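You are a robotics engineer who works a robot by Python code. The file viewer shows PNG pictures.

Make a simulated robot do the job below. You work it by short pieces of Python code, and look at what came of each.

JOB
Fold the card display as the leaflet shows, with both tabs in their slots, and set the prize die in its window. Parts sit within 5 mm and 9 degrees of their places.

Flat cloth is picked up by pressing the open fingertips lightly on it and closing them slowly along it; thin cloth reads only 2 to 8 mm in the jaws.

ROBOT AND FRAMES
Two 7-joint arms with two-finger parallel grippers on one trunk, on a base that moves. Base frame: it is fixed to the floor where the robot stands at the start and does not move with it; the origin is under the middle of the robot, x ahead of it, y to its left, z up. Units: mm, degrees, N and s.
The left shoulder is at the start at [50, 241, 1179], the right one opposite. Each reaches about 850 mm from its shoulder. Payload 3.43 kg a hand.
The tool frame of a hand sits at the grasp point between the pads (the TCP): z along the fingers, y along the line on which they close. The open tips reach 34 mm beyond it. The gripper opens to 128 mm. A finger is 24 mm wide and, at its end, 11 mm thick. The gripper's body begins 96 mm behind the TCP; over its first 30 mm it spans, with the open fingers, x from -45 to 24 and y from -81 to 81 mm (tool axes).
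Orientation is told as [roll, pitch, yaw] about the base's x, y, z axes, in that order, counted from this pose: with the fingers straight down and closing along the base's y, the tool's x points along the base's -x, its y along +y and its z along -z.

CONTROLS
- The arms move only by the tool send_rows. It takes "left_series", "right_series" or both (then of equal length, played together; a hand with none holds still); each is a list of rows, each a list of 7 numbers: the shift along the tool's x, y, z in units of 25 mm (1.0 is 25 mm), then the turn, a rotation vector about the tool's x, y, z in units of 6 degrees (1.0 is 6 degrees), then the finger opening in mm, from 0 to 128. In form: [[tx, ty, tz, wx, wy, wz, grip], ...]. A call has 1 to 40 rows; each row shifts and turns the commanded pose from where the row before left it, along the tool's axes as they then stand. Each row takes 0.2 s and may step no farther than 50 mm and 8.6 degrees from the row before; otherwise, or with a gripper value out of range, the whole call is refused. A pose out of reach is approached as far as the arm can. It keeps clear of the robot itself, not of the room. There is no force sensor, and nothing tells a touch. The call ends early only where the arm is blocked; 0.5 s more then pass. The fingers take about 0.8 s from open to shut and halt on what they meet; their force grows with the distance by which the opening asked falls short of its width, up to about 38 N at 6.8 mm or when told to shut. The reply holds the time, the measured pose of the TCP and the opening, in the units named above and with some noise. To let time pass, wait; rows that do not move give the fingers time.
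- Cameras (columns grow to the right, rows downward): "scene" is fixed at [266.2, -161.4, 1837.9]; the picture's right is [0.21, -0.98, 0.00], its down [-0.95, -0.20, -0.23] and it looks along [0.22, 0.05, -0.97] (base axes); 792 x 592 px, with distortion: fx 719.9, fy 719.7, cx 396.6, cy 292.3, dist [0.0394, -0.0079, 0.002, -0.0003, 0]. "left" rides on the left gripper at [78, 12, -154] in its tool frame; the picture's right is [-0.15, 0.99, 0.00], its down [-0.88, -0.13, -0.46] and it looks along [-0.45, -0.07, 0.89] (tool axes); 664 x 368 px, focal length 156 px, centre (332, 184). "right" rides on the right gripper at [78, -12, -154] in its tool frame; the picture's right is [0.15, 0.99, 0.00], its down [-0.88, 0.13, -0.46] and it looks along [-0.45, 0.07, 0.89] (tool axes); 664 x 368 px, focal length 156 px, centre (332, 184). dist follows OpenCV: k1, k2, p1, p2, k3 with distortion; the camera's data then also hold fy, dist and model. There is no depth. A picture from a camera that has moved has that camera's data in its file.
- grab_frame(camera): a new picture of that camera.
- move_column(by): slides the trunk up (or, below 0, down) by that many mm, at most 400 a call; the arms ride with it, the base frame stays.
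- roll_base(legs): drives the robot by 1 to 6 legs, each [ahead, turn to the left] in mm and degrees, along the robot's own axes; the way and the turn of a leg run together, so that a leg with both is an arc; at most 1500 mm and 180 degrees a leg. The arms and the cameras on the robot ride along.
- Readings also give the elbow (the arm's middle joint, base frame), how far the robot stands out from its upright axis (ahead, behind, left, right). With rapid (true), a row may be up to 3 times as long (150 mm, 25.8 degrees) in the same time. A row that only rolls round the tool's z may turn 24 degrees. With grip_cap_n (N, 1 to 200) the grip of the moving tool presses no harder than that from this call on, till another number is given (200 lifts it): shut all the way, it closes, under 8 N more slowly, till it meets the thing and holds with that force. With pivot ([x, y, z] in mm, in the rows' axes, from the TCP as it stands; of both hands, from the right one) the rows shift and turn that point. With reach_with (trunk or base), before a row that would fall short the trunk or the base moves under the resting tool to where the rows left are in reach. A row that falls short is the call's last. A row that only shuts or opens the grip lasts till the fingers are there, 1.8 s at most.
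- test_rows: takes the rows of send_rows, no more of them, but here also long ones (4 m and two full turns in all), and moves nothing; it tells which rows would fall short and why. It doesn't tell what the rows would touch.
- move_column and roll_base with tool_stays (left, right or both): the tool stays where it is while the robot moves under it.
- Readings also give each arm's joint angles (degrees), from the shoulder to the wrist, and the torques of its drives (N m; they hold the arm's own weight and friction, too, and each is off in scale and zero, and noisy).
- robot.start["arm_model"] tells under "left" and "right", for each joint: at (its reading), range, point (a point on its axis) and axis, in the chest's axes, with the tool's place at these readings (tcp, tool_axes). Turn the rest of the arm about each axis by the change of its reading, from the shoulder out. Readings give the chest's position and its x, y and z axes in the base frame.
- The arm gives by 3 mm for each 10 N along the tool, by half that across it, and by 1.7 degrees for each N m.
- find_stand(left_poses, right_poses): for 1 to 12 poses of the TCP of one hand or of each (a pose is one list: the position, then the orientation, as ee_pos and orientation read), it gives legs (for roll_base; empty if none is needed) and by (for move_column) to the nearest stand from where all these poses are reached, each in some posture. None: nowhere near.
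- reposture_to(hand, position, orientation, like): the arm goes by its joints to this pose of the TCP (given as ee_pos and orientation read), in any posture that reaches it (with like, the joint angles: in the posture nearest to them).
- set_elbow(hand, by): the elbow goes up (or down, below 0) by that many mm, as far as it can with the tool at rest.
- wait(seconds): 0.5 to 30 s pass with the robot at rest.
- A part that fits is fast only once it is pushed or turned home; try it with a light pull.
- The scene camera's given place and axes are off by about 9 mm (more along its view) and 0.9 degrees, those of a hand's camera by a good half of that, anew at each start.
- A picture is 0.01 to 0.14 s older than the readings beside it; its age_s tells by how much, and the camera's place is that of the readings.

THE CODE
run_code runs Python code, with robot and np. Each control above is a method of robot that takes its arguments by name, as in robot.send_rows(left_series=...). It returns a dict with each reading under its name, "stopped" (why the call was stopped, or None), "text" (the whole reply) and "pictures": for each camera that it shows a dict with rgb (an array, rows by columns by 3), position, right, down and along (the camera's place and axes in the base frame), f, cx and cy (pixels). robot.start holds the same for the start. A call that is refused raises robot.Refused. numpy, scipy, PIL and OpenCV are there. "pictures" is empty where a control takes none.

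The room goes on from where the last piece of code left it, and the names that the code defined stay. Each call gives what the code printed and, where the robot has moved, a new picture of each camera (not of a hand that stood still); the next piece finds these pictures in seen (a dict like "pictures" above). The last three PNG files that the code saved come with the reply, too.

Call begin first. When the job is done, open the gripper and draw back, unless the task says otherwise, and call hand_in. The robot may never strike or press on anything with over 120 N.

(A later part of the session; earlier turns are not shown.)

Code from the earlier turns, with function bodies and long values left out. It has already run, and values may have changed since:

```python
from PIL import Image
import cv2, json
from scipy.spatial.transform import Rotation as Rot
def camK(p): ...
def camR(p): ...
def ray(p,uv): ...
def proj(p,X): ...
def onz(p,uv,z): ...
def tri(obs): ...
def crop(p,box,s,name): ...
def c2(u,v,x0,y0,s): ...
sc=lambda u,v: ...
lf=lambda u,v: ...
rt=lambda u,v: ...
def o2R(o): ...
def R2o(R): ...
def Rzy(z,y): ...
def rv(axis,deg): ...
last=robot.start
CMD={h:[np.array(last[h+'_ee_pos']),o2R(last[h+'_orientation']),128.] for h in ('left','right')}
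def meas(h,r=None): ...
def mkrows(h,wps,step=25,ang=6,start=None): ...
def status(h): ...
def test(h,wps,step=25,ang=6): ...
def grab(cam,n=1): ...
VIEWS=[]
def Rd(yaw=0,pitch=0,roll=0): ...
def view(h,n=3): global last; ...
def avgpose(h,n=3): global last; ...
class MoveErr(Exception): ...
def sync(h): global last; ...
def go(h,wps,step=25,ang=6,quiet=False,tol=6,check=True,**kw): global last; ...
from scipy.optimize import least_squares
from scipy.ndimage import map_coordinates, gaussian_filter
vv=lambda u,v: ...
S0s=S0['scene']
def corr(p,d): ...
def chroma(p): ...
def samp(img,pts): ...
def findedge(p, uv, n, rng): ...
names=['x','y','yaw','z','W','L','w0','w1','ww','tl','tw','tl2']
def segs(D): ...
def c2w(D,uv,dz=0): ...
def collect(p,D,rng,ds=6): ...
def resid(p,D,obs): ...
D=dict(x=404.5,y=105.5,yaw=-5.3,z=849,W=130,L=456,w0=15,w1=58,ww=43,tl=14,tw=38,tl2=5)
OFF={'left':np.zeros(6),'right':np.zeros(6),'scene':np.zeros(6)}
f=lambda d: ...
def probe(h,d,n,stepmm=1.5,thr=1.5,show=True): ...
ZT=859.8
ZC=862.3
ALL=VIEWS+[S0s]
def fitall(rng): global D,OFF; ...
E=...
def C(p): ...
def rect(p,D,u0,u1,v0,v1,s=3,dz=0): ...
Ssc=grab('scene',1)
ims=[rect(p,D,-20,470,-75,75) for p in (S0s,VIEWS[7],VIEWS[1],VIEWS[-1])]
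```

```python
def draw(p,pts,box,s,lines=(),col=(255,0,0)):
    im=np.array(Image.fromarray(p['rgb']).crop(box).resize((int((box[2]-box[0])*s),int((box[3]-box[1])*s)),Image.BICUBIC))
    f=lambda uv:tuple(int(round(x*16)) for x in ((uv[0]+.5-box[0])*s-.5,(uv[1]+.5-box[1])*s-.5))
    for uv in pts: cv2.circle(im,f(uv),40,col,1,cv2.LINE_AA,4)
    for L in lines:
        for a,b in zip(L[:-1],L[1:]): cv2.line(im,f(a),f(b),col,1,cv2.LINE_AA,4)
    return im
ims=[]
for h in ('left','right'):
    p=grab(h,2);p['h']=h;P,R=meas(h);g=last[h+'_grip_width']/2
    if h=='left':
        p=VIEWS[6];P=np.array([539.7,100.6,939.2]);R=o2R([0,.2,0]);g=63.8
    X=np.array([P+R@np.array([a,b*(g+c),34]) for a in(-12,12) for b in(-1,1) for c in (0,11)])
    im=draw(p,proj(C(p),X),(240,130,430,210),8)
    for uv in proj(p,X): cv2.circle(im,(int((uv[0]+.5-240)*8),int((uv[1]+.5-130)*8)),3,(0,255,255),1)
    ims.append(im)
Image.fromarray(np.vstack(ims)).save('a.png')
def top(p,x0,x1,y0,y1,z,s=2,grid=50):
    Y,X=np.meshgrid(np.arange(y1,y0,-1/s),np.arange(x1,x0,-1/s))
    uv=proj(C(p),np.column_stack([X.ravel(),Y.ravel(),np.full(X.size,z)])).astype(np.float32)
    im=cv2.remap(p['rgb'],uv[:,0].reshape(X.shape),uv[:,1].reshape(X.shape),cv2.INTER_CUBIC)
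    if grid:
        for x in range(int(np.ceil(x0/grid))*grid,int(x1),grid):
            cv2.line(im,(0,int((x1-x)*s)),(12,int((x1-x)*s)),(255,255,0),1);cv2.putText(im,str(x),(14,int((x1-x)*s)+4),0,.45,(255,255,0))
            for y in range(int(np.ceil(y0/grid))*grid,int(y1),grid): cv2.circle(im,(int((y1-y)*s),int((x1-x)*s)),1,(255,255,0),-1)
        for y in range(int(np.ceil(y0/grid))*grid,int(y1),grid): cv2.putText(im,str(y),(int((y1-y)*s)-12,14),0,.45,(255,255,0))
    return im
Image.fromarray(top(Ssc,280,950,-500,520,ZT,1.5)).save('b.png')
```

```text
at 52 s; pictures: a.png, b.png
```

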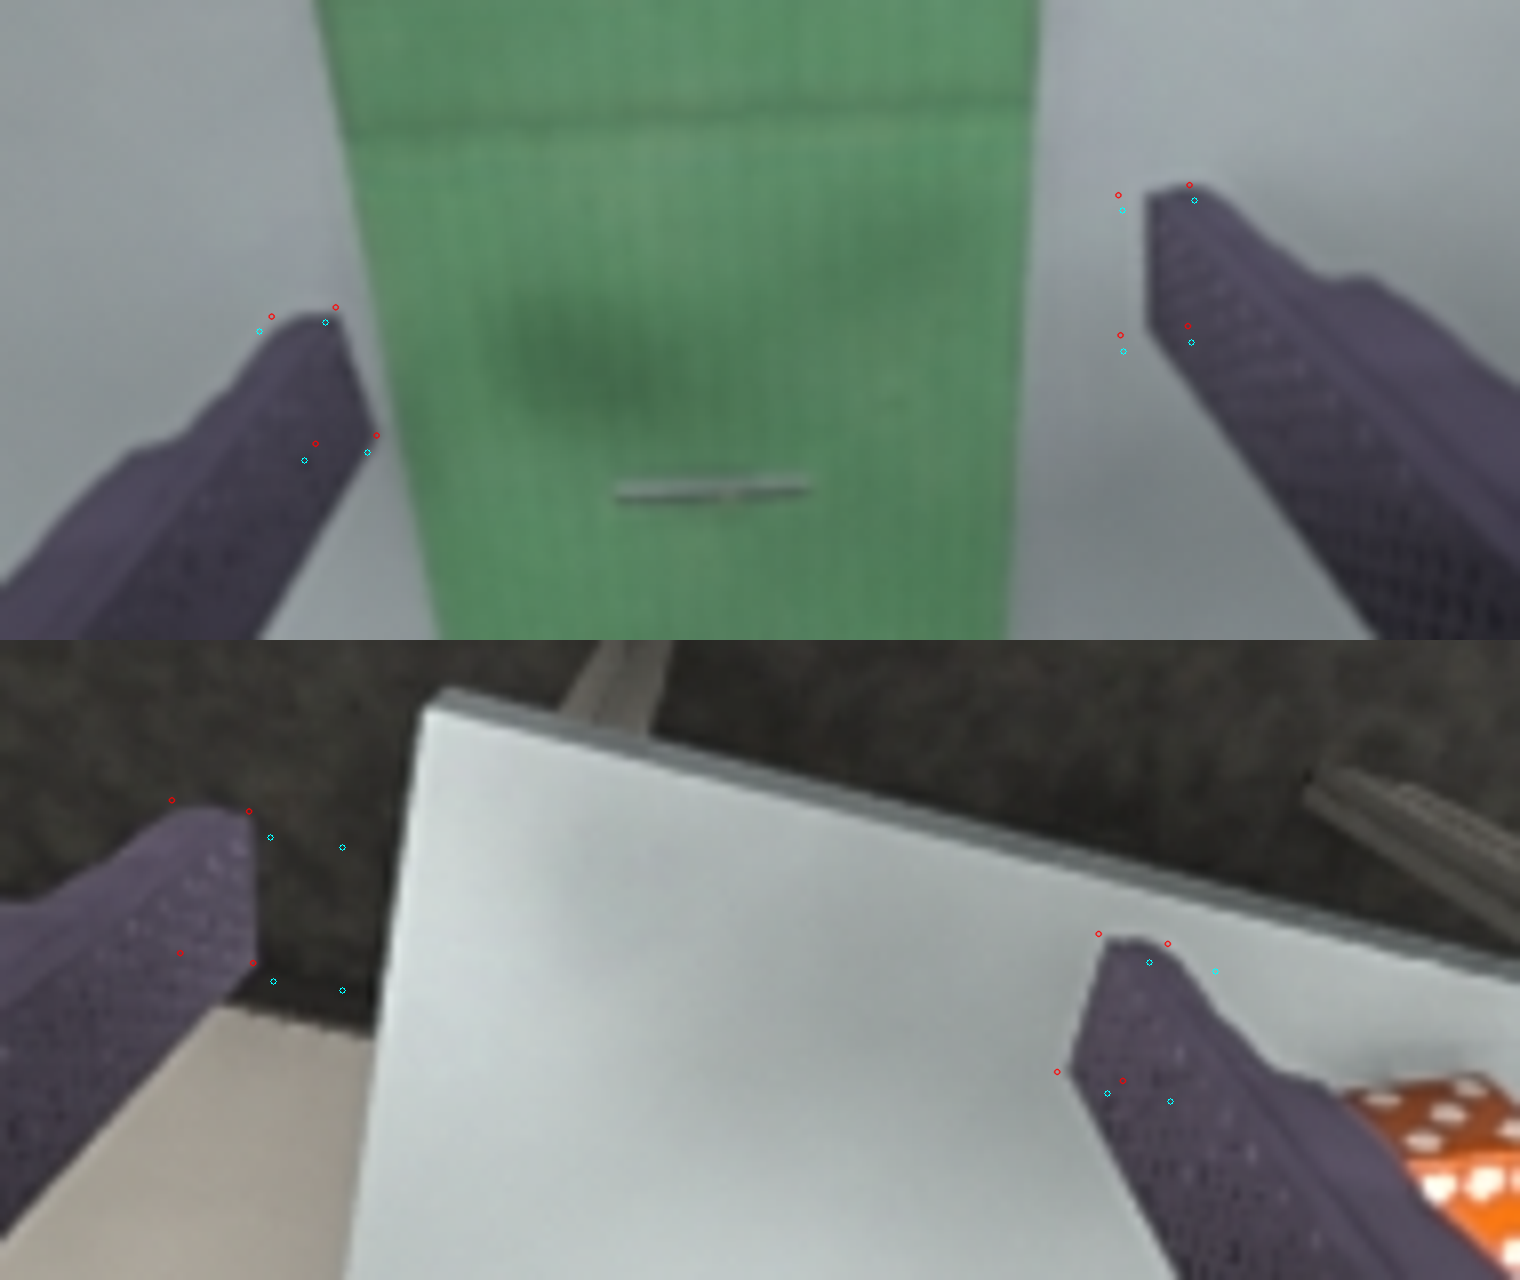

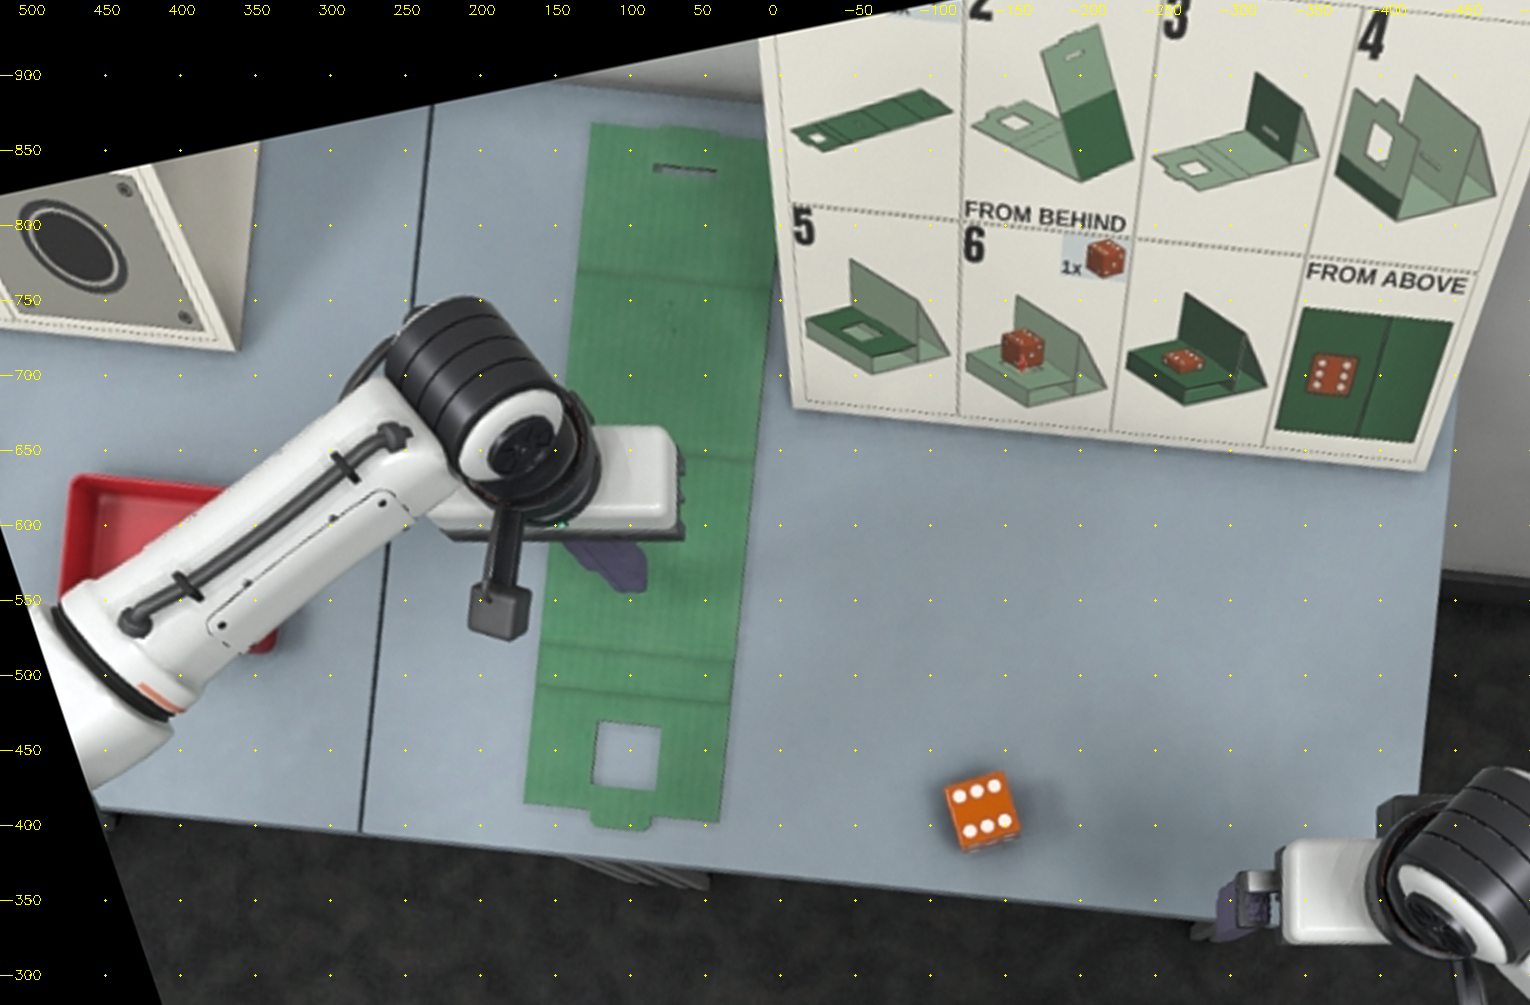

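```python
ft=lambda u,v:c2(u,v,240,130,8)
pR=grab('right',1);pR['h']='right';PR,RR=meas('right')
TIPS=[(VIEWS[6],np.array([539.7,100.6,939.2]),o2R([0,.2,0]),63.8,[((1,-1),ft(337,315)),((1,1),ft(1147,194)),((-1,-1),ft(377,437)),((-1,1),ft(1147,326))]),
      (pR,PR,RR,64.0,[((1,-1),ft(250,815-640)),((1,1),ft(1107,940-640)),((-1,-1),ft(255,965-640)),((-1,1),ft(1070,1070-640))])]
def fitall(rng):
    global D,OFF
    OB=[collect(corr(p,OFF[p['h']]),D,rng) for p in ALL]
    def unp(x): return dict(zip(names,x[:12])),{'left':x[12:18],'right':x[18:24],'scene':x[24:30]},x[33:].reshape(-1,3)
    def f(x):
        Dd,O,E=unp(x);r=[[(Dd['z']-ZC)/0.02],x[30:33]/np.array([1,.5,1])]
        for p,P,R,g,L in TIPS:
            for (a,b),uv in L: r.append((proj(corr(p,O[p['h']]),P+R@np.array([a*(12+x[30]),b*(g+x[31]),34+x[32]]))[0]-uv)/0.25)
        for p,ob,e in zip(ALL,OB,E):
            if len(ob)<5: continue
            q=corr(p,O[p['h']]);q['position']=q['position']+e
            r.append(resid(q,Dd,ob)/1.0)
        for k in O: s=1 if k=='scene' else .7; r+= [O[k][:3]/(6*s),O[k][3:]/(0.6*s)]
        r.append(E.ravel()/0.4)
        return np.concatenate(r)
    x0=np.r_[[D[k] for k in names],OFF['left'],OFF['right'],OFF['scene'],0,0,0,np.zeros(3*len(ALL))]
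    s=least_squares(f,x0,loss='soft_l1');D,OFF,E=unp(s.x)
    print(np.sqrt(np.mean(s.fun**2)),s.x[30:33],s.fun[4:20]*.25);return E
for rng in (2.5,2): E=fitall(rng)
print({k:round(float(v),2) for k,v in D.items()});print({k:v.round(2).tolist() for k,v in OFF.items()});print(E.T)
go('left',[([540,200,1000],Rd(-45,0))])
def G(h,n=2):
    p=grab(h,n);p['h']=h;return p
Ssc=G('scene')
go('right',[([400,-200,1020],Rd(5,0)),([440,-135,970],Rd(15,0))])
pR=G('right')
Image.fromarray(np.hstack([top(p,360,460,-190,-90,899.5,6,10) for p in (Ssc,pR)])).save('a.png')
```

```text
0.38332656368927365 [-0.4  1.2 -0.1] [ 0.1 -0.4 -1.2  0.1  0.1 -0.2 -1.1  0.5 -0.1  0.3  0.6 -0.1 -0.2 -0.3  0.2  0.3]
0.3652362805928932 [-0.4  1.2 -0.1] [ 0.1 -0.4 -1.2  0.1  0.1 -0.2 -1.   0.5 -0.1  0.2  0.6 -0.1 -0.2 -0.3  0.2  0.3]
{'x': 408.61, 'y': 104.79, 'yaw': -5.85, 'z': 862.3, 'W': 129.97, 'L': 454.33, 'w0': 16.39, 'w1': 59.59, 'ww': 43.27, 'tl': 11.14, 'tw': 39.28, 'tl2': 3.14}
{'left': [0.21, 2.96, -2.7, -0.03, 0.61, -0.19], 'right': [8.7, 3.17, 8.69, 0.04, -0.27, -0.09], 'scene': [-4.29, 6.17, -7.66, 0.2, 0.51, -0.52]}
[[-1.4 -0.2 -0.6  0.8  1.1  0.1  0.1  0.  -0.   0.9 -0.4 -0.2  0.1 -0. ]
 [ 0.2 -0.2  0.2  0.  -0.3 -0.8 -0.1  0.3 -0.5  0.9  0.8 -0.2 -0.   0. ]
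 [-0.1 -0.1 -0.6  0.1  0.  -0.3 -0.1 -0.   0.6  0.1  0.3 -0.7  0.4  0. ]]
left pos [539.6 199.1 998.6] ori [ -0.2  -0.5 -44.9] g 0.1 | err [-0.4 -0.9 -1.4] [-0.5 -0.2  0.1] | q [ 97.  35. -91.  80.  96. -93.   1.]
right pos [ 439.1 -134.1  969.3] ori [-0.1  0.2 15.1] g 128.0 | err [-0.9  0.9 -0.7] [-0.1  0.2  0.1] | q [ 98.  36. -95. 104.  96. -88.  54.]
at 57 s; pictures: scene, right, left, a.png
```

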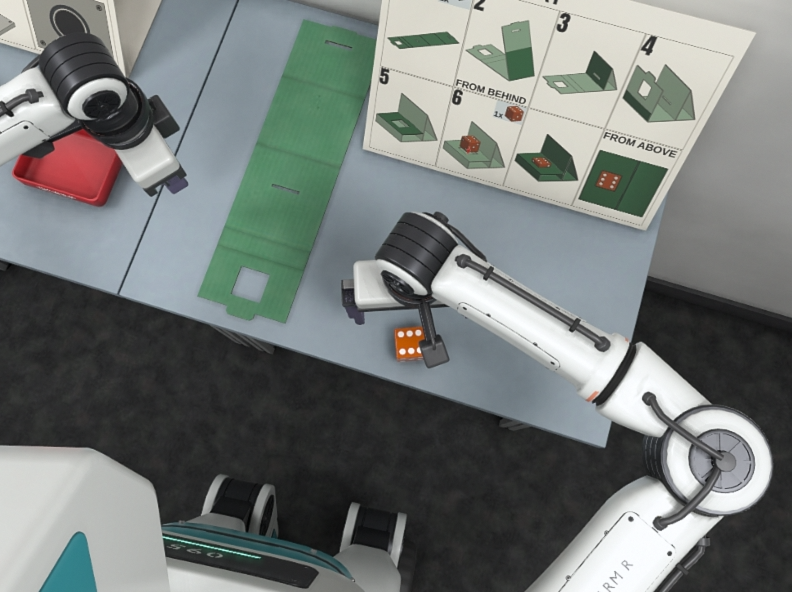

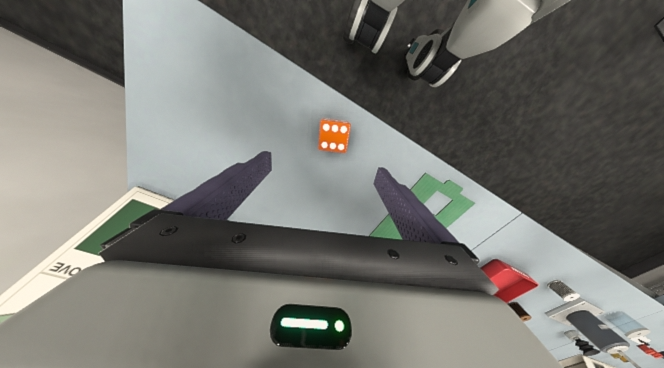

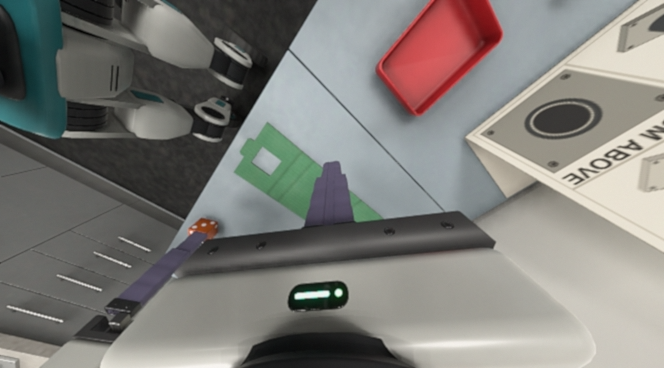

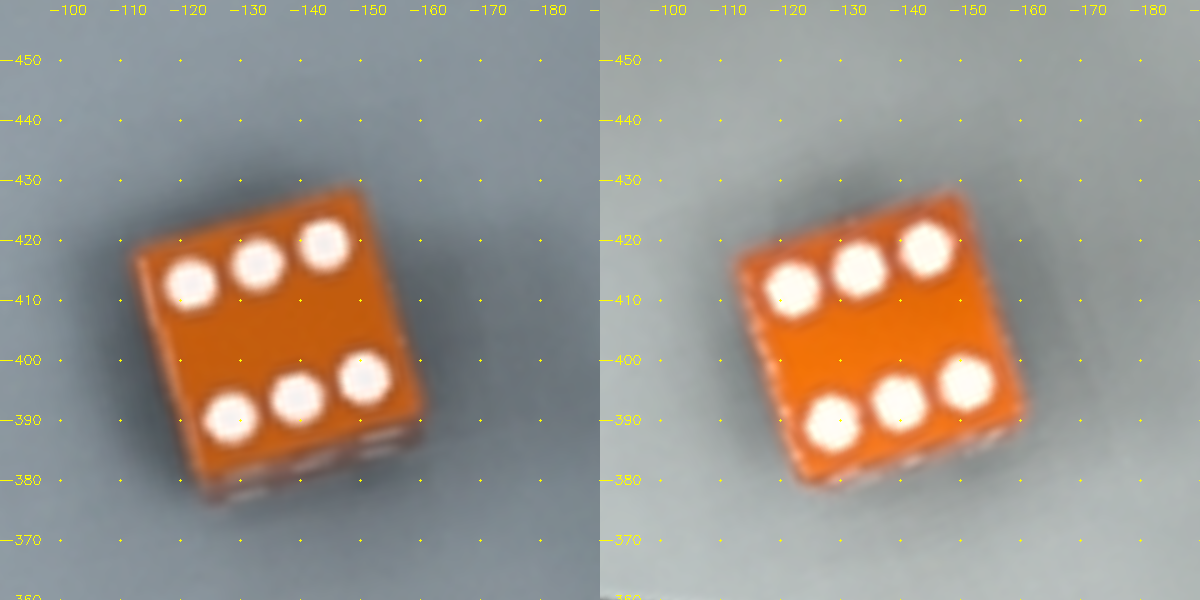

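```python
go('right',[([404.4,-136.1,950],Rd(16.7),70)])
go('right',[([404.4,-136.1,905],None)],step=12)
go('right',[(None,None,0)],grip_cap_n=20)
last=robot.wait(seconds=0.5);status('right')
zg=meas('right')[0][2]
go('right',[([404.4,-136.1,960],None)],step=15)
go('right',[([515,-345,960],Rd(-95.8))],ang=8)
```

```text
right pos [ 404.5 -135.8  949.2] ori [-0.1 -0.2 16.5] g 69.7 | err [ 0.1  0.3 -0.8] [-0.  -0.2 -0.2] | q [ 98.  38. -97. 114.  94. -85.  58.]
right pos [ 403.3 -135.5  904.8] ori [-0.2 -0.1 16.5] g 69.7 | err [-1.1  0.6 -0.2] [-0.2 -0.2 -0.2] | q [  93.   38. -100.  113.   89.  -82.   58.]
right pos [ 403.2 -135.5  904.6] ori [-0.2 -0.1 16.5] g 39.8 | err [-1.2  0.6 -0.4] [-0.2 -0.2 -0.2] | q [  93.   38. -100.  113.   89.  -82.   58.]
right pos [ 403.2 -135.5  904.6] ori [-0.2 -0.1 16.5] g 39.2 | err [-1.2  0.6 -0.4] [-0.2 -0.2 -0.2] | q [  93.   38. -100.  113.   89.  -82.   58.]
right pos [ 403.2 -136.   960.4] ori [-0.1  0.  16.5] g 39.2 | err [-1.2  0.1  0.4] [-0.1 -0.  -0.2] | q [ 98.  38. -96. 113.  96. -86.  58.]
right pos [ 513.5 -345.   960. ] ori [  0.    0.1 -95.7] g 39.2 | err [-1.5  0.   0. ] [ 0.1 -0.   0.1] | q [  99.   54. -100.   86.   95.  -87.  126.]
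at 66 s; pictures: scene, right
```

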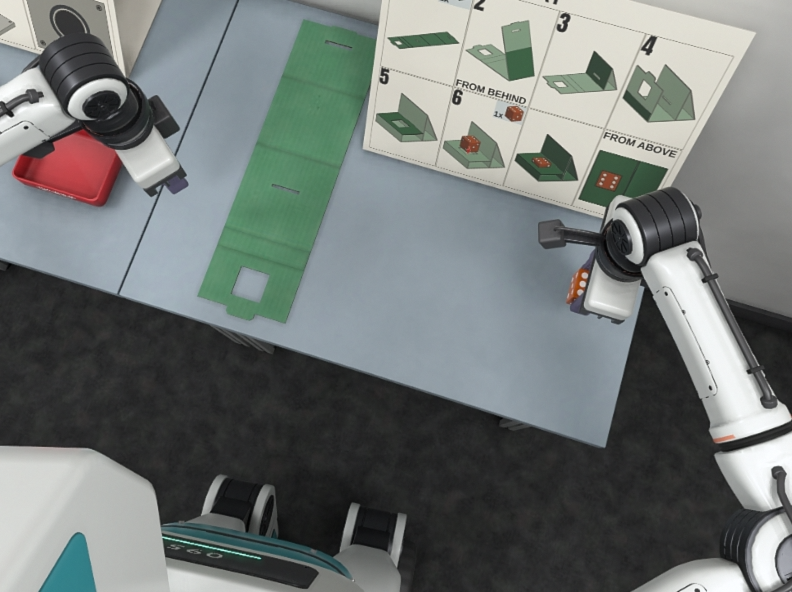

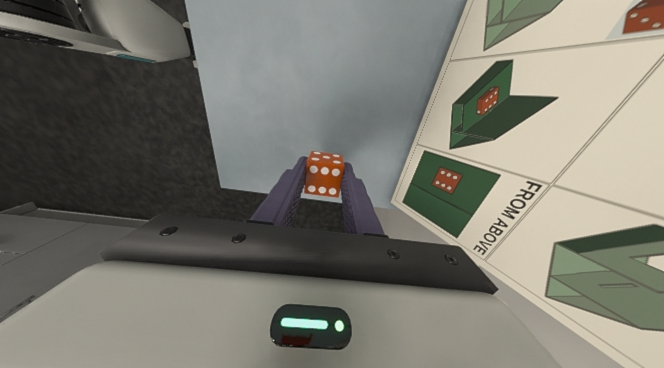

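```python
go('right',[([515,-345,912],None)],step=15)
go('right',[([515,-345,904.5],None)],step=4)
go('right',[(None,None,70)])
go('right',[([515,-345,970],None)],step=15)
go('right',[([330,-400,1020],Rd(-20))],ang=8)
Ssc=G('scene')
# table edge from the scene picture
def lumedge(p,X0,X1,n,rng=4,m=40):
    q=C(p);L=p['rgb'].astype(float).mean(2);out=[]
    for f in np.linspace(0,1,m):
        X=np.array(X0)*(1-f)+np.array(X1)*f;t=np.arange(-rng,rng+.01,.25);P=X+t[:,None]*np.array(n)
        l=samp(L,proj(q,P));a,b=l[:4].mean(),l[-4:].mean()
        if a<120 or a-b<50: continue
        k=np.argmin(np.diff(gaussian_filter(l,2)));out.append(P[k])
    return np.array(out)
E=lumedge(Ssc,[393,260,ZT],[331,-350,ZT],[-1,0,0],8);cf=np.polyfit(E[:,1],E[:,0],1);print(len(E),cf.round(4).tolist(),np.degrees(np.arctan(cf[0])),np.std(E[:,0]-np.polyval(cf,E[:,1])))
for v in (VIEWS[3],VIEWS[6],VIEWS[10],VIEWS[0]):
    E=lumedge(v,[393,260,ZT],[345,-220,ZT],[-1,0,0],8);c=np.polyfit(E[:,1],E[:,0],1);print(len(E),c.round(4).tolist(),np.std(E[:,0]-np.polyval(c,E[:,1])))
```

```text
right pos [ 513.6 -344.4  912.6] ori [ -0.1   0.  -95.6] g 39.2 | err [-1.4  0.6  0.6] [0.  0.1 0.2] | q [  93.   54. -101.   85.   93.  -82.  126.]
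right pos [ 513.6 -344.6  904.5] ori [ -0.1  -0.1 -95.5] g 39.2 | err [-1.4  0.4  0. ] [-0.1  0.1  0.3] | q [  93.   54. -101.   85.   92.  -81.  126.]
right pos [ 513.5 -344.6  904.4] ori [  0.   -0.1 -96. ] g 70.2 | err [-1.5  0.4 -0.1] [-0.1  0.  -0.2] | q [  93.   54. -101.   85.   92.  -81.  127.]
right pos [ 513.3 -344.7  970.7] ori [  0.   -0.1 -96.1] g 70.2 | err [-1.7  0.3  0.7] [-0.1  0.  -0.3] | q [ 99.  54. -99.  85.  95. -89. 127.]
right pos [ 330.  -398.7 1018.8] ori [  0.1  -0.2 -20. ] g 70.2 | err [ 0.   1.3 -1.2] [ 0.  -0.2  0. ] | q [ 104.   88.  -89.  122.   98. -102.   55.]
40 [0.1023, 366.4711] 5.839541262434191 1.1749883362360676
25 [0.1003, 366.46] 0.15506202233052455
40 [0.0999, 367.7399] 0.0761154542963493
40 [0.1017, 367.8096] 0.16599776849807354
18 [0.1158, 366.9501] 1.7196812874655085
at 72 s; pictures: scene, right
```

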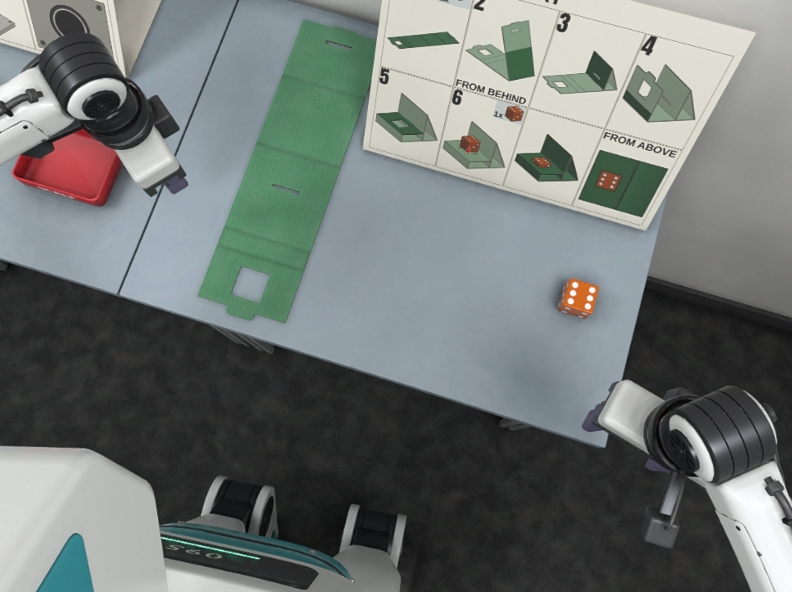

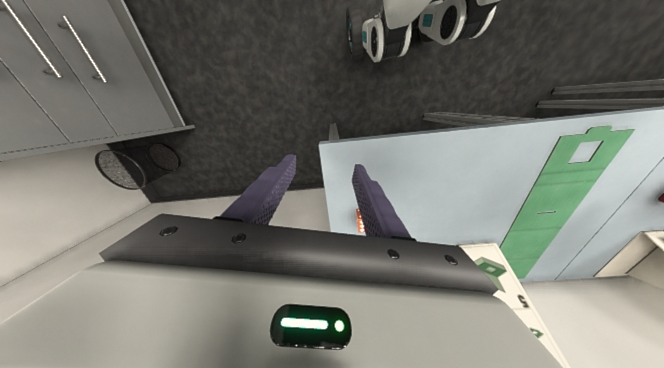

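```python
TY=-5.8;ea=np.array([np.cos(np.radians(TY)),np.sin(np.radians(TY)),0]);eb=np.array([-ea[1],ea[0],0]);ez=np.array([0,0,1.]);TO=np.array([367.2,0,0])
def T(a,b,z): return TO+ea*a+eb*b+ez*z
def Ti(P): P=np.array(P)-TO;return np.array([P@ea,P@eb,P@ez]).T
def fitcard(ps,D0,rngs=(6,3,2),keep=None):
    Dd=dict(D0)
    for rng in rngs:
        qs=[]
        for p in ps: chroma(p);q=C(p);ob=[o for o in collect(q,Dd,rng) if keep is None or keep(o,Dd)];qs.append((q,ob))
        def f(x):
            E=dict(Dd);E.update(x=x[0],y=x[1],yaw=x[2]);return np.concatenate([resid(q,E,ob)/.4 for q,ob in qs if len(ob)>3])
        s=least_squares(f,[Dd['x'],Dd['y'],Dd['yaw']],loss='soft_l1');Dd.update(x=s.x[0],y=s.x[1],yaw=s.x[2])
    t=Ti([Dd['x'],Dd['y'],0]);print('card u0: a %.1f b %.1f ang %.2f'%(t[0],t[1],Dd['yaw']-TY),[len(o) for q,o in qs],'rms %.2f'%(0.4*np.sqrt(np.mean(s.fun**2))))
    return Dd
D0=dict(D);D=fitcard([Ssc],D)
go('left',[(T(212.6,98.4,940),Rd(TY-90),84)])
go('left',[(T(212.6,98.4,902),None)],step=12)
print(last['left_joint torques'])
go('left',[(T(212.6,98.4,893.5),None)],step=3);print(last['left_joint torques'])
go('left',[(T(200,85,893.5),Rd(TY-70))],step=6,ang=2.5,tol=9);print(last['left_joint torques'])
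```

```text
card u0: a 30.6 b 108.4 ang -0.06 [184] rms 0.22
left pos [588.   74.2 936.5] ori [ -0.3  -0.2 -95.9] g 84.1 | err [-0.7 -2.2 -3.5] [-0.2  0.3 -0.1] | q [ 90.   9. -92.  53.  92. -88. -52.]
left pos [588.4  75.7 900.6] ori [ -0.3  -0.3 -95.9] g 84.1 | err [-0.3 -0.7 -1.4] [-0.3  0.3 -0.1] | q [ 87.   9. -93.  53.  90. -85. -52.]
[18.44, -1.26, 4.99, 0.87, -0.12, -0.06, 0.32]
left pos [587.3  75.7 896.3] ori [  0.   -0.2 -95.9] g 84.1 | err [-1.4 -0.7  2.8] [-0.2  0.  -0.1] | q [ 86.   9. -93.  52.  89. -85. -52.]
[13.14, -2.14, 3.14, 0.26, -0.17, 0.22, 0.2]
left pos [574.9  64.  896.7] ori [  0.1   0.  -75.7] g 84.1 | err [ 0.1 -0.4  3.2] [ 0.  -0.1  0.1] | q [ 87.   9. -94.  57.  90. -85. -28.]
[13.01, -2.41, 3.29, 1.59, 0.42, 0.38, 0.39]
at 79 s; pictures: scene, left
```

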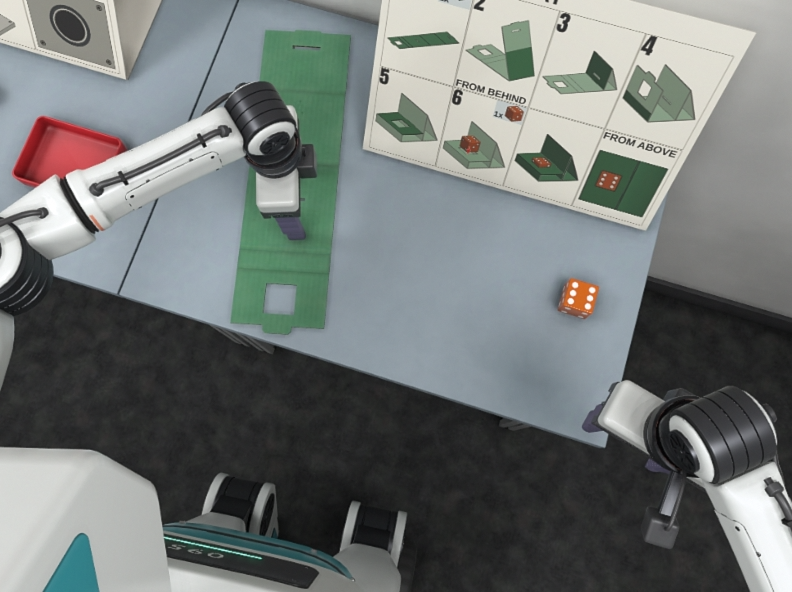

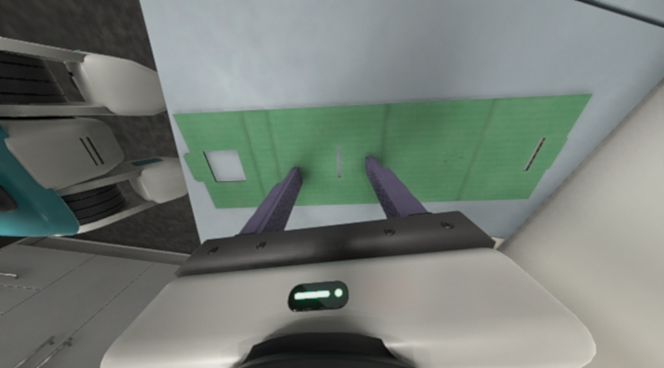

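```python
def coarse(p,Dg,dx=15,da=12):
    Cc=gaussian_filter(np.clip(chroma(p),0,35),1.5);q=C(p)
    ins=np.array([(u,v) for u in np.linspace(4,450,30) for v in(-61,61)]+[(u,v) for u in(3,451) for v in(-55,-40,40,55)]*3)
    outs=np.array([(u,v) for u in np.linspace(4,450,30) for v in(-69,69)]+[(u,v) for u in(-4,459) for v in(-55,-40,40,55)]*3)
    best=None
    cen=c2w(Dg,(182,0))[0]
    for a in np.arange(-da,da+.1,1.5):
        for x in np.arange(-dx,dx+.1,3):
            for y in np.arange(-dx,dx+.1,3):
                E=dict(Dg);E['yaw']=Dg['yaw']+a;r=np.radians(E['yaw']);E['x']=cen[0]+x-182*np.cos(r);E['y']=cen[1]+y-182*np.sin(r)
                s=samp(Cc,proj(q,c2w(E,ins))).sum()-samp(Cc,proj(q,c2w(E,outs))).sum()
                if best is None or s>best[0]: best=(s,E)
    return best[1]
def w2c(D,P):
    a=np.radians(D['yaw']);d=np.array(P)[...,:2]-[D['x'],D['y']];return np.array([d@[np.cos(a),np.sin(a)],d@[-np.sin(a),np.cos(a)]]).T
def track(h,guv,dyaw):
    global D
    P,R=meas(h);yaw=R2o(R)[2]+dyaw;r=np.radians(yaw);E=dict(D)
    E.update(yaw=yaw,x=P[0]-guv[0]*np.cos(r)+guv[1]*np.sin(r),y=P[1]-guv[0]*np.sin(r)-guv[1]*np.cos(r))
    s=G('scene',1);l=G(h,1);E=coarse(s,E);D=fitcard([s,l],E,(4,3,2))
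    g=w2c(D,P);dy=D['yaw']-R2o(R)[2];print('grip uv',g,'dyaw %.1f'%dy);return g,dy
g,dy=track('left',(182,-10),86)
go('left',[(T(180,40,893),Rd(TY-35))],step=6,ang=2.5,tol=9);print(last['left_joint torques'])
g,dy=track('left',g,dy-4)
```

```text
card u0: a 22.9 b 53.2 ang 13.63 [172, 174] rms 0.56
grip uv [179.7 -11.2] dyaw 83.5
left pos [550.2  20.4 897. ] ori [  0.   0. -41.] g 84.2 | err [-0.1 -1.2  4. ] [ 0.   0.  -0.2] | q [ 87.   6. -95.  60.  90. -84.  13.]
[12.4, -2.62, 3.22, 1.11, 0.44, 0.54, 0.43]
card u0: a 40.0 b -62.3 ang 40.57 [158, 161] rms 0.41
grip uv [172.1 -14.3] dyaw 75.8
at 82 s; pictures: scene, left
```

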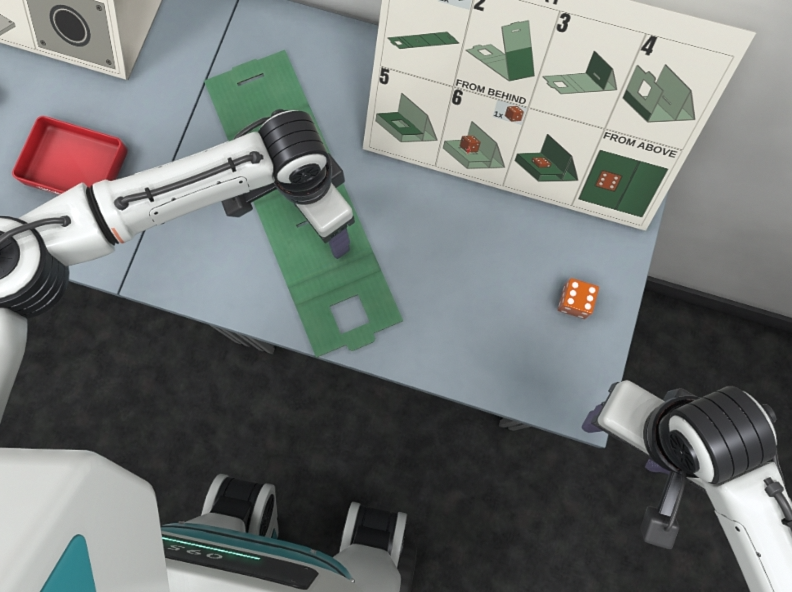

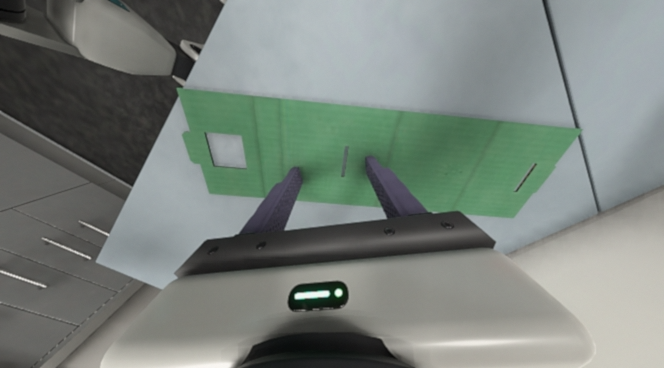

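```python
go('left',[(T(165,-25,893),Rd(TY+0))],step=6,ang=2.5,tol=9)
g,dy=track('left',g,dy-7)
go('left',[(T(140,-55,893),Rd(TY+25))],step=6,ang=2.5,tol=9)
g,dy=track('left',g,dy-5)
```

```text
left pos [527.9 -41.6 897.4] ori [ 0.  -0.1 -6. ] g 83.6 | err [-0.9 -0.1  4.4] [-0.  -0.1 -0.2] | q [ 86.  -3. -93.  56.  88. -85.  53.]
card u0: a 88.9 b -170.3 ang 67.40 [154, 159] rms 0.33
grip uv [163.  -13.6] dyaw 67.6
left pos [500.  -70.4 896.3] ori [ 0.2 -0.1 19.1] g 84.2 | err [-0.9 -1.5  3.3] [ 0.2 -0.  -0.1] | q [ 87.  -5. -95.  60.  90. -85.  84.]
card u0: a 118.2 b -213.0 ang 86.58 [146, 151] rms 0.30
grip uv [157.4 -11.6] dyaw 61.7
at 88 s; pictures: scene, left
```

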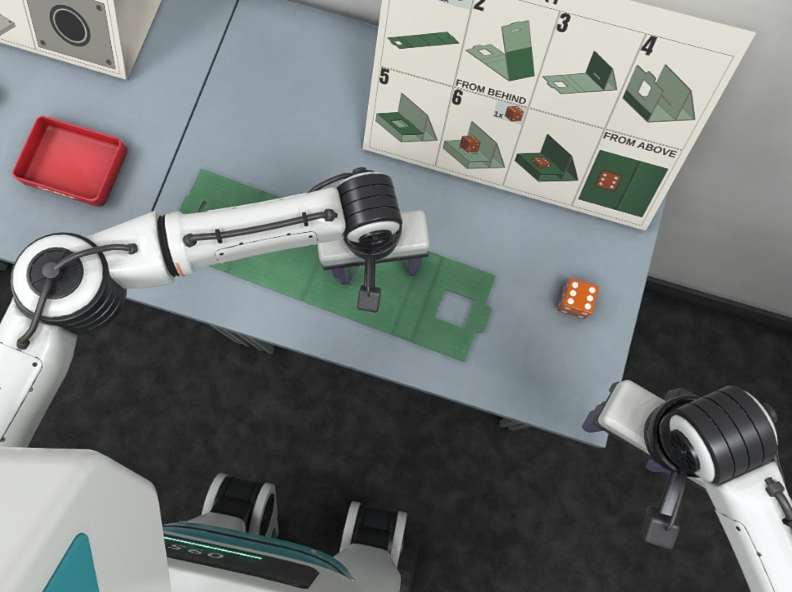

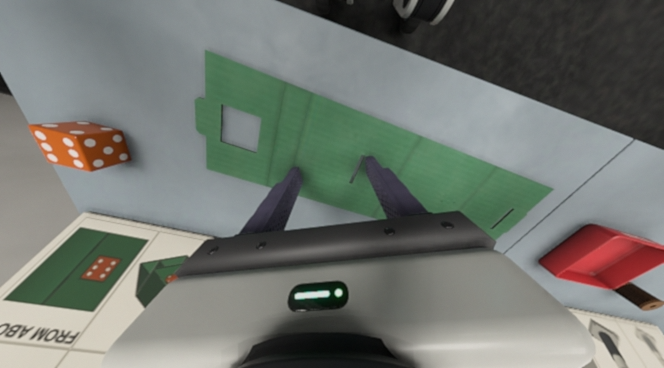

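```python
P=CMD['left'][0].copy();P[2]=915
go('left',[(P,None)],step=8)
Q=c2w(D,(223,-25))[0]
go('left',[([Q[0],Q[1],915],Rd(D['yaw']-90),104)])
go('left',[([Q[0],Q[1],901],None)],step=8)
go('left',[([Q[0],Q[1],893.5],None)],step=3)
g,dy=track('left',(223,-25),90)
go('left',[(T(95,13,893.5),Rd(TY+0.8))],step=6,ang=.5,tol=9)
g,dy=track('left',g,dy)
```

```text
left pos [498.4 -69.7 914.5] ori [-0.1  0.1 19.1] g 84.1 | err [-2.5 -0.8 -0.5] [-0.1  0.1 -0.1] | q [ 89.  -5. -94.  60.  91. -86.  85.]
left pos [522.4  -8.7 915.5] ori [ 0.   0.1 -9.3] g 104.3 | err [-1.3 -0.9  0.5] [ 0.   0.1 -0.1] | q [ 88.   4. -92.  65.  90. -87.  52.]
left pos [522.8  -9.6 901.4] ori [-0.1  0.1 -9.2] g 104.3 | err [-0.9 -1.8  0.4] [-0.1  0.1  0. ] | q [ 87.   4. -93.  65.  88. -86.  52.]
left pos [523.   -9.4 896.7] ori [-0.1  0.  -9.2] g 104.2 | err [-0.7 -1.6  3.2] [-0.1  0.   0. ] | q [ 86.   4. -93.  64.  88. -85.  52.]
card u0: a 118.0 b -212.5 ang 86.52 [149, 180] rms 0.25
grip uv [220.8 -24.6] dyaw 89.9
left pos [463.5   0.8 895.9] ori [ 0.  -0.3 -5.3] g 104.2 | err [ 0.5 -2.5  2.4] [-0.  -0.3 -0.3] | q [ 88.  11. -95.  84.  88. -84.  68.]
card u0: a 76.5 b -210.1 ang 89.12 [147, 181] rms 0.34
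grip uv [220.9 -15.8] dyaw 88.6
at 95 s; pictures: scene, left
```

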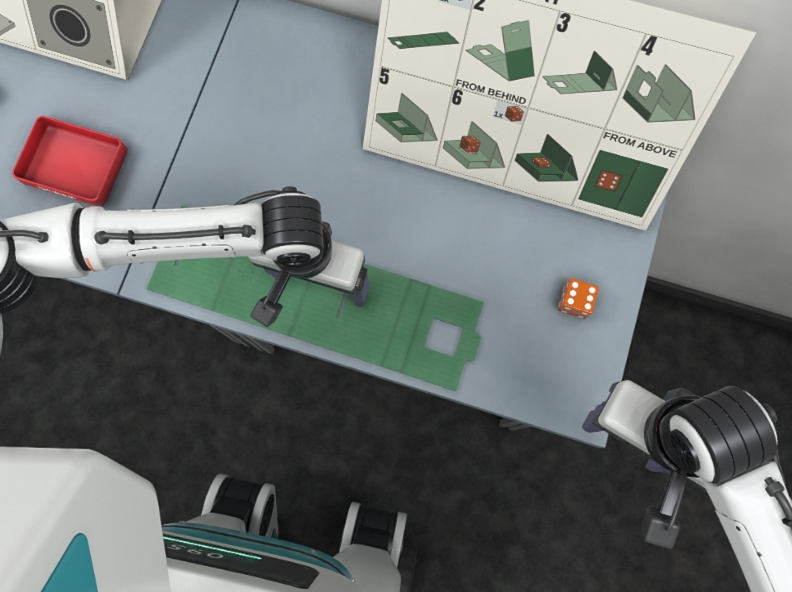

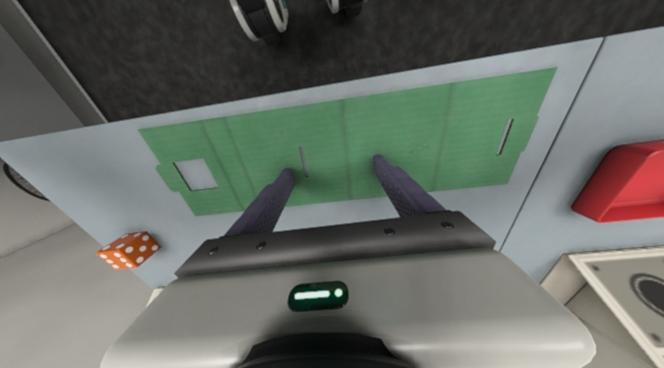

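```python
def findedge(p,uv,n,rng):
    Cc=chroma(p);t=np.arange(-rng-2,rng+2.01,0.25);pts=uv+t[:,None]*n
    H,W=Cc.shape
    if pts.min()<1 or pts[:,0].max()>W-2 or pts[:,1].max()>H-2: return None
    c=samp(Cc,pts);l=samp(p['lum'],pts)
    a=c[:4].mean();b=c[-4:].mean()
    if a<22 or b>14 or b<-6 or a-b<20: return None
    m=(a+b)/2;k=np.where((c[:-1]>=m)&(c[1:]<m))[0]
    if len(k)!=1: return None
    k=k[0];return uv+(t[k]+0.25*(c[k]-m)/(c[k]-c[k+1]))*n
go('left',[(T(45,13,893.5),Rd(TY+1.8))],step=6,ang=.5,tol=9)
g,dy=track('left',g+[0,7],dy)
```

```text
left pos [413.1   6.5 897. ] ori [ 0.  -0.4 -4.3] g 104.2 | err [-0.2 -1.9  3.5] [-0.  -0.4 -0.3] | q [ 87.  15. -95.  97.  86. -84.  78.]
card u0: a 39.5 b -210.1 ang 89.77 [149, 182] rms 0.32
grip uv [221.2  -4.6] dyaw 88.3
at 97 s; pictures: scene, left
```

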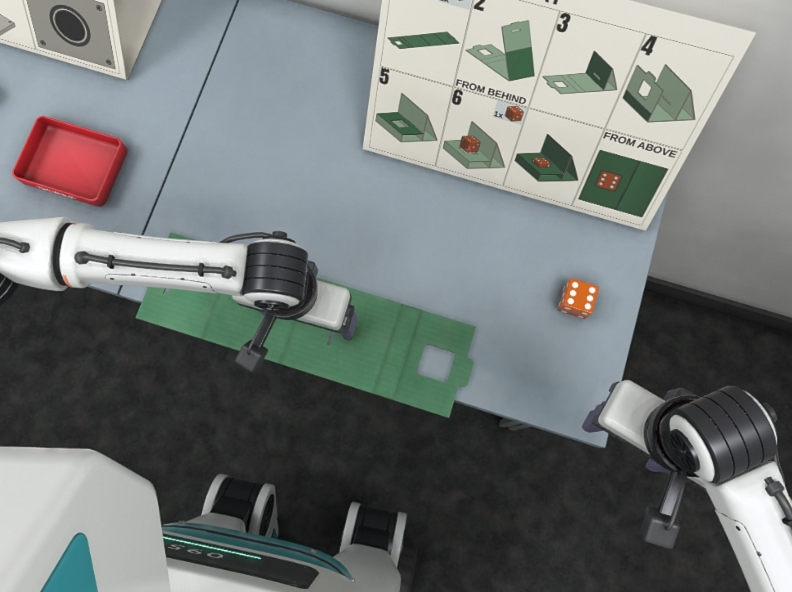

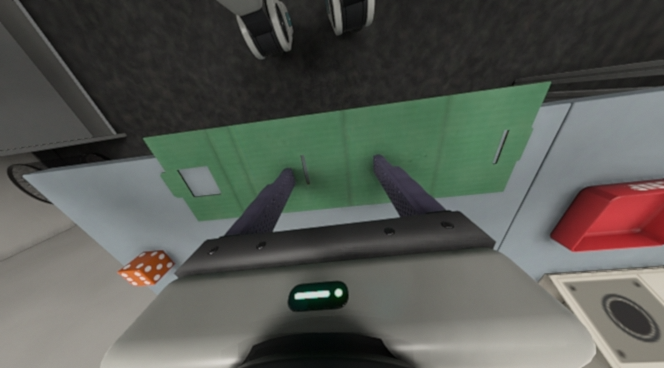

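```python
go('left',[(T(30,13,893.5),Rd(TY+2.1))],step=5,ang=.5,tol=9)
go('left',[(T(30,13,905),None)],step=3)
go('left',[(T(30,13,950),None)],step=15)
g,dy=track('left',g+[0,3],dy)
AM=robot.start['arm_model']
def fk(h,q,full=False):
    m=AM[h];M=np.eye(3);t=np.zeros(3);pts=[];ax=[]
    for i in range(7):
        P=np.array(m['point'][i]);a=np.array(m['axis'][i]);pts.append(M@P+t);ax.append(M@a)
        Ri=rv(a,q[i]-m['at'][i]);t=M@(P-Ri@P)+t;M=M@Ri
    p=M@np.array(m['tcp'])+t;R=M@np.array(m['tool_axes']).T
    return (p,R,np.array(pts),np.array(ax)) if full else (p,R)
def chest(r=None):
    r=r or last;return np.array(r['chest position']),np.array(r['chest axes']).T
for h in ('left','right'):
    c,A=chest();p,R=fk(h,last[h+'_joint angles']);print(c+A@p,last[h+'_ee_pos'],R2o(A@R))
def force(h,dt):
    p,R,pts,ax=fk(h,last[h+'_joint angles'],True)
    J=np.array([np.r_[np.cross(a,(p-P)/1000),a] for P,a in zip(pts,ax)])
    return np.linalg.lstsq(J,-np.array(dt),rcond=None)[0]
```

```text
left pos [399.    7.2 896.6] ori [ 0.  -0.2 -3.8] g 104.2 | err [ 0.6 -2.7  3.1] [-0.  -0.2 -0.1] | q [ 87.  15. -95. 100.  86. -85.  82.]
left pos [396.5   8.8 904.8] ori [-0.2  0.2 -3.8] g 104.3 | err [-1.9 -1.1 -0.2] [-0.2  0.2 -0.1] | q [ 88.  16. -94. 101.  87. -85.  82.]
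left pos [396.2   8.8 949.9] ori [-0.2  0.1 -3.8] g 104.3 | err [-2.2 -1.1 -0.1] [-0.2  0.1 -0.1] | q [ 91.  16. -90. 102.  92. -90.  82.]
card u0: a 25.6 b -211.0 ang 89.99 [148, 180] rms 0.32
grip uv [222.7  -2.3] dyaw 88.0
[395.4   9.6 950.5] [396.2, 8.8, 949.9] [-0.2  0.1 -3.8]
[ 328.5 -398.6 1020.6] [329.9, -398.7, 1021.5] [ -0.1   0.  -20. ]
at 101 s; pictures: scene, left
```

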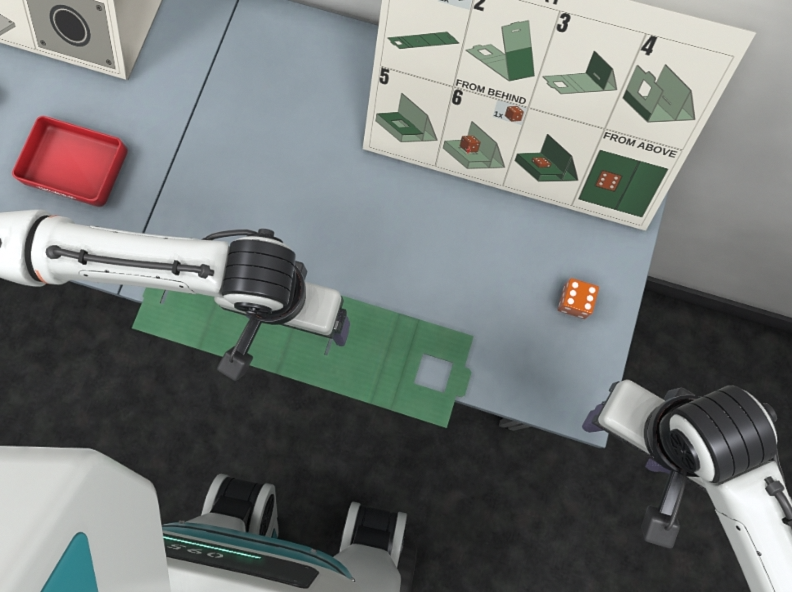

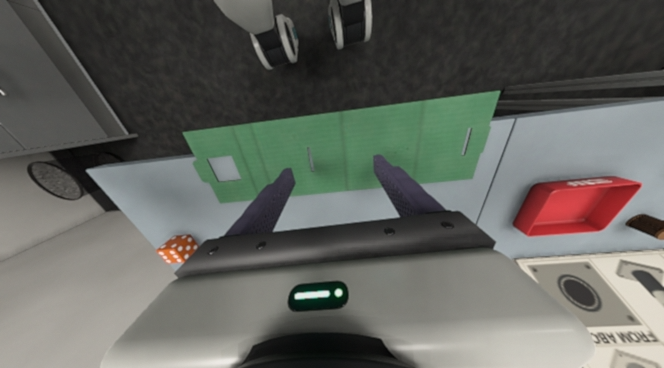

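```python
def ik(h,p,R,q0,iters=60,elb=None):
    q=np.array(q0,float);rg=np.array(AM[h]['range']);mid=rg.mean(1);hw=(rg[:,1]-rg[:,0])/2
    for it in range(iters):
        pp,RR,pts,ax=fk(h,q,True)
        e=np.r_[(p-pp)/300,Rot.from_matrix(R@RR.T).as_rotvec()]
        J=np.array([np.r_[np.cross(a,(pp-P)/300),a] for P,a in zip(pts,ax)]).T
        Jp=J.T@np.linalg.inv(J@J.T+1e-4*np.eye(6))
        x=(q-mid)/hw;gr=-0.15*x**5
        if elb is not None: gr[1]+=0.003*(elb-q[1])
        dq=Jp@e+(np.eye(7)-Jp@J)@gr*(it<iters-5)
        q+=np.degrees(dq*min(1,0.3/np.abs(dq).max()))
    return q,np.linalg.norm(e)
ZM=ZT+1.25
def facepose(t3,t4,sg=-1,d=62,b3=30.,a=-42):
    ph=np.radians(t3+t4);t=np.radians(t3)
    P=T(a,b3+115*np.cos(t)+d*np.cos(ph),ZM+115*np.sin(t)+d*np.sin(ph))
    x=sg*(np.cos(ph)*eb+np.sin(ph)*ez);return P,np.column_stack([x,np.cross(ea,x),ea])
path=[(0,0),(30,0),(60,0),(90,0),(90,40),(90,80),(90,120),(100,145),(110,152),(118,152)]
def tochest(P,R,st): 
    A=rv([0,0,1],st[3]);return A.T@(P-np.array(st[:3])),A.T@R
for st in ([-250,20,1179,-5.8],[-250,20,1000,-5.8],[-300,-50,1080,-5.8]):
  for sg in (-1,1):
    for q0 in ([50,40,-70,90,30,-40,0],[50,40,-70,90,-120,40,0]):
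        q=np.array(q0,float);out=[]
        q,_=ik('left',*tochest(*facepose(90,45,sg),st),q)
        for t3,t4 in path[3::-1]: q,e=ik('left',*tochest(*facepose(t3,t4,sg),st),q,30)
        for t3,t4 in path: q,e=ik('left',*tochest(*facepose(t3,t4,sg),st),q,30);out.append(q.copy())
        out=np.array(out);print(st,sg,out[0].round(),out[4].round(),out[-1].round())
```

```text
[-250, 20, 1179, -5.8] -1 [ -6.   2.  -0.  98.  -8.  -2. 100.] [ 29.  11. -55. 109. -47. -67.  23.] [ 30.  12. -70.  90. -58. -67. -90.]
[-250, 20, 1179, -5.8] -1 [  -2.  -21.   22.   98. -106.   23.  177.] [  -9.  -55.   -6.  109. -174.   14.   79.] [ 16.   5. -52.  90. -69. -52. -98.]
[-250, 20, 1179, -5.8] 1 [ 13.  42. -50.  98. -66. -45.  20.] [  57.   20.  -85.  109.  -31.  -86. -133.] [  94.  -21. -159.   90.   21.  -94. -199.]
[-250, 20, 1179, -5.8] 1 [  63.   46. -119.   98. -226.   76.  223.] [ 110.   -4. -142.  109. -165.   95.  106.] [  90.  -11. -150.   90. -171.   96.  -30.]
[-250, 20, 1000, -5.8] -1 [  4.   7.  -2. 124.  -3. -38. 100.] [ 60.  11. -57. 116. -19. -91.  15.] [  54.   16.  -73.  111.  -30.  -86. -107.]
[-250, 20, 1000, -5.8] -1 [  20.  -45.   37.  124. -152.   53.  200.] [  56.    8.  -53.  116. -202.   89.  191.] [ 113.    2. -131.  111. -164.   94.  135.]
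[-250, 20, 1000, -5.8] 1 [ 41.  59. -63. 124. -29. -60.   1.] [ 104.   20.  -99.  116.   11.  -94. -120.] [ 134.  -25. -152.  111.   37.  -79. -195.]
[-250, 20, 1000, -5.8] 1 [   5.  -16.   11.  124. -165.   41.   62.] [ 127.   12. -121.  116. -155.   86.   82.] [ 119.   -4. -137.  111. -158.   92.  -38.]
[-300, -50, 1080, -5.8] -1 [  4.  14.   4. 104.  16. -19.  89.] [ 45.  23. -50. 115. -22. -71.  18.] [ 48.  28. -74. 105. -35. -70. -93.]
[-300, -50, 1080, -5.8] -1 [  39.  -37.   68.  105. -138.   61.  178.] [  18.  -29.   -8.  115. -204.   44.  132.] [   5.  -43.    6.  105. -172.   19.  -51.]
[-300, -50, 1080, -5.8] 1 [ 28.  58. -53. 104. -46. -40.  17.] [  83.   34.  -93.  115.   -9.  -81. -126.] [ 115.  -14. -163.  105.   19.  -84. -192.]
[-300, -50, 1080, -5.8] 1 [   8.   -4.   19.  104. -140.   29.   47.] [  64.   32.  -72.  115. -196.   78.   37.] [ 107.    4. -148.  105. -174.   88.  -31.]
at 101 s; pictures: none, as the robot has not moved
```

```python
go('right',[([200,-480,1030],Rd(0,35))],ang=8)
```

```text
right pos [ 197.7 -480.8 1030.7] ori [ 0.1 35.   0.1] g 70.2 | err [-2.3 -0.8  0.7] [0.1 0.  0. ] | q [  12.  112.  -20.  112.  116. -110.   14.]
at 104 s; pictures: scene, right
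```

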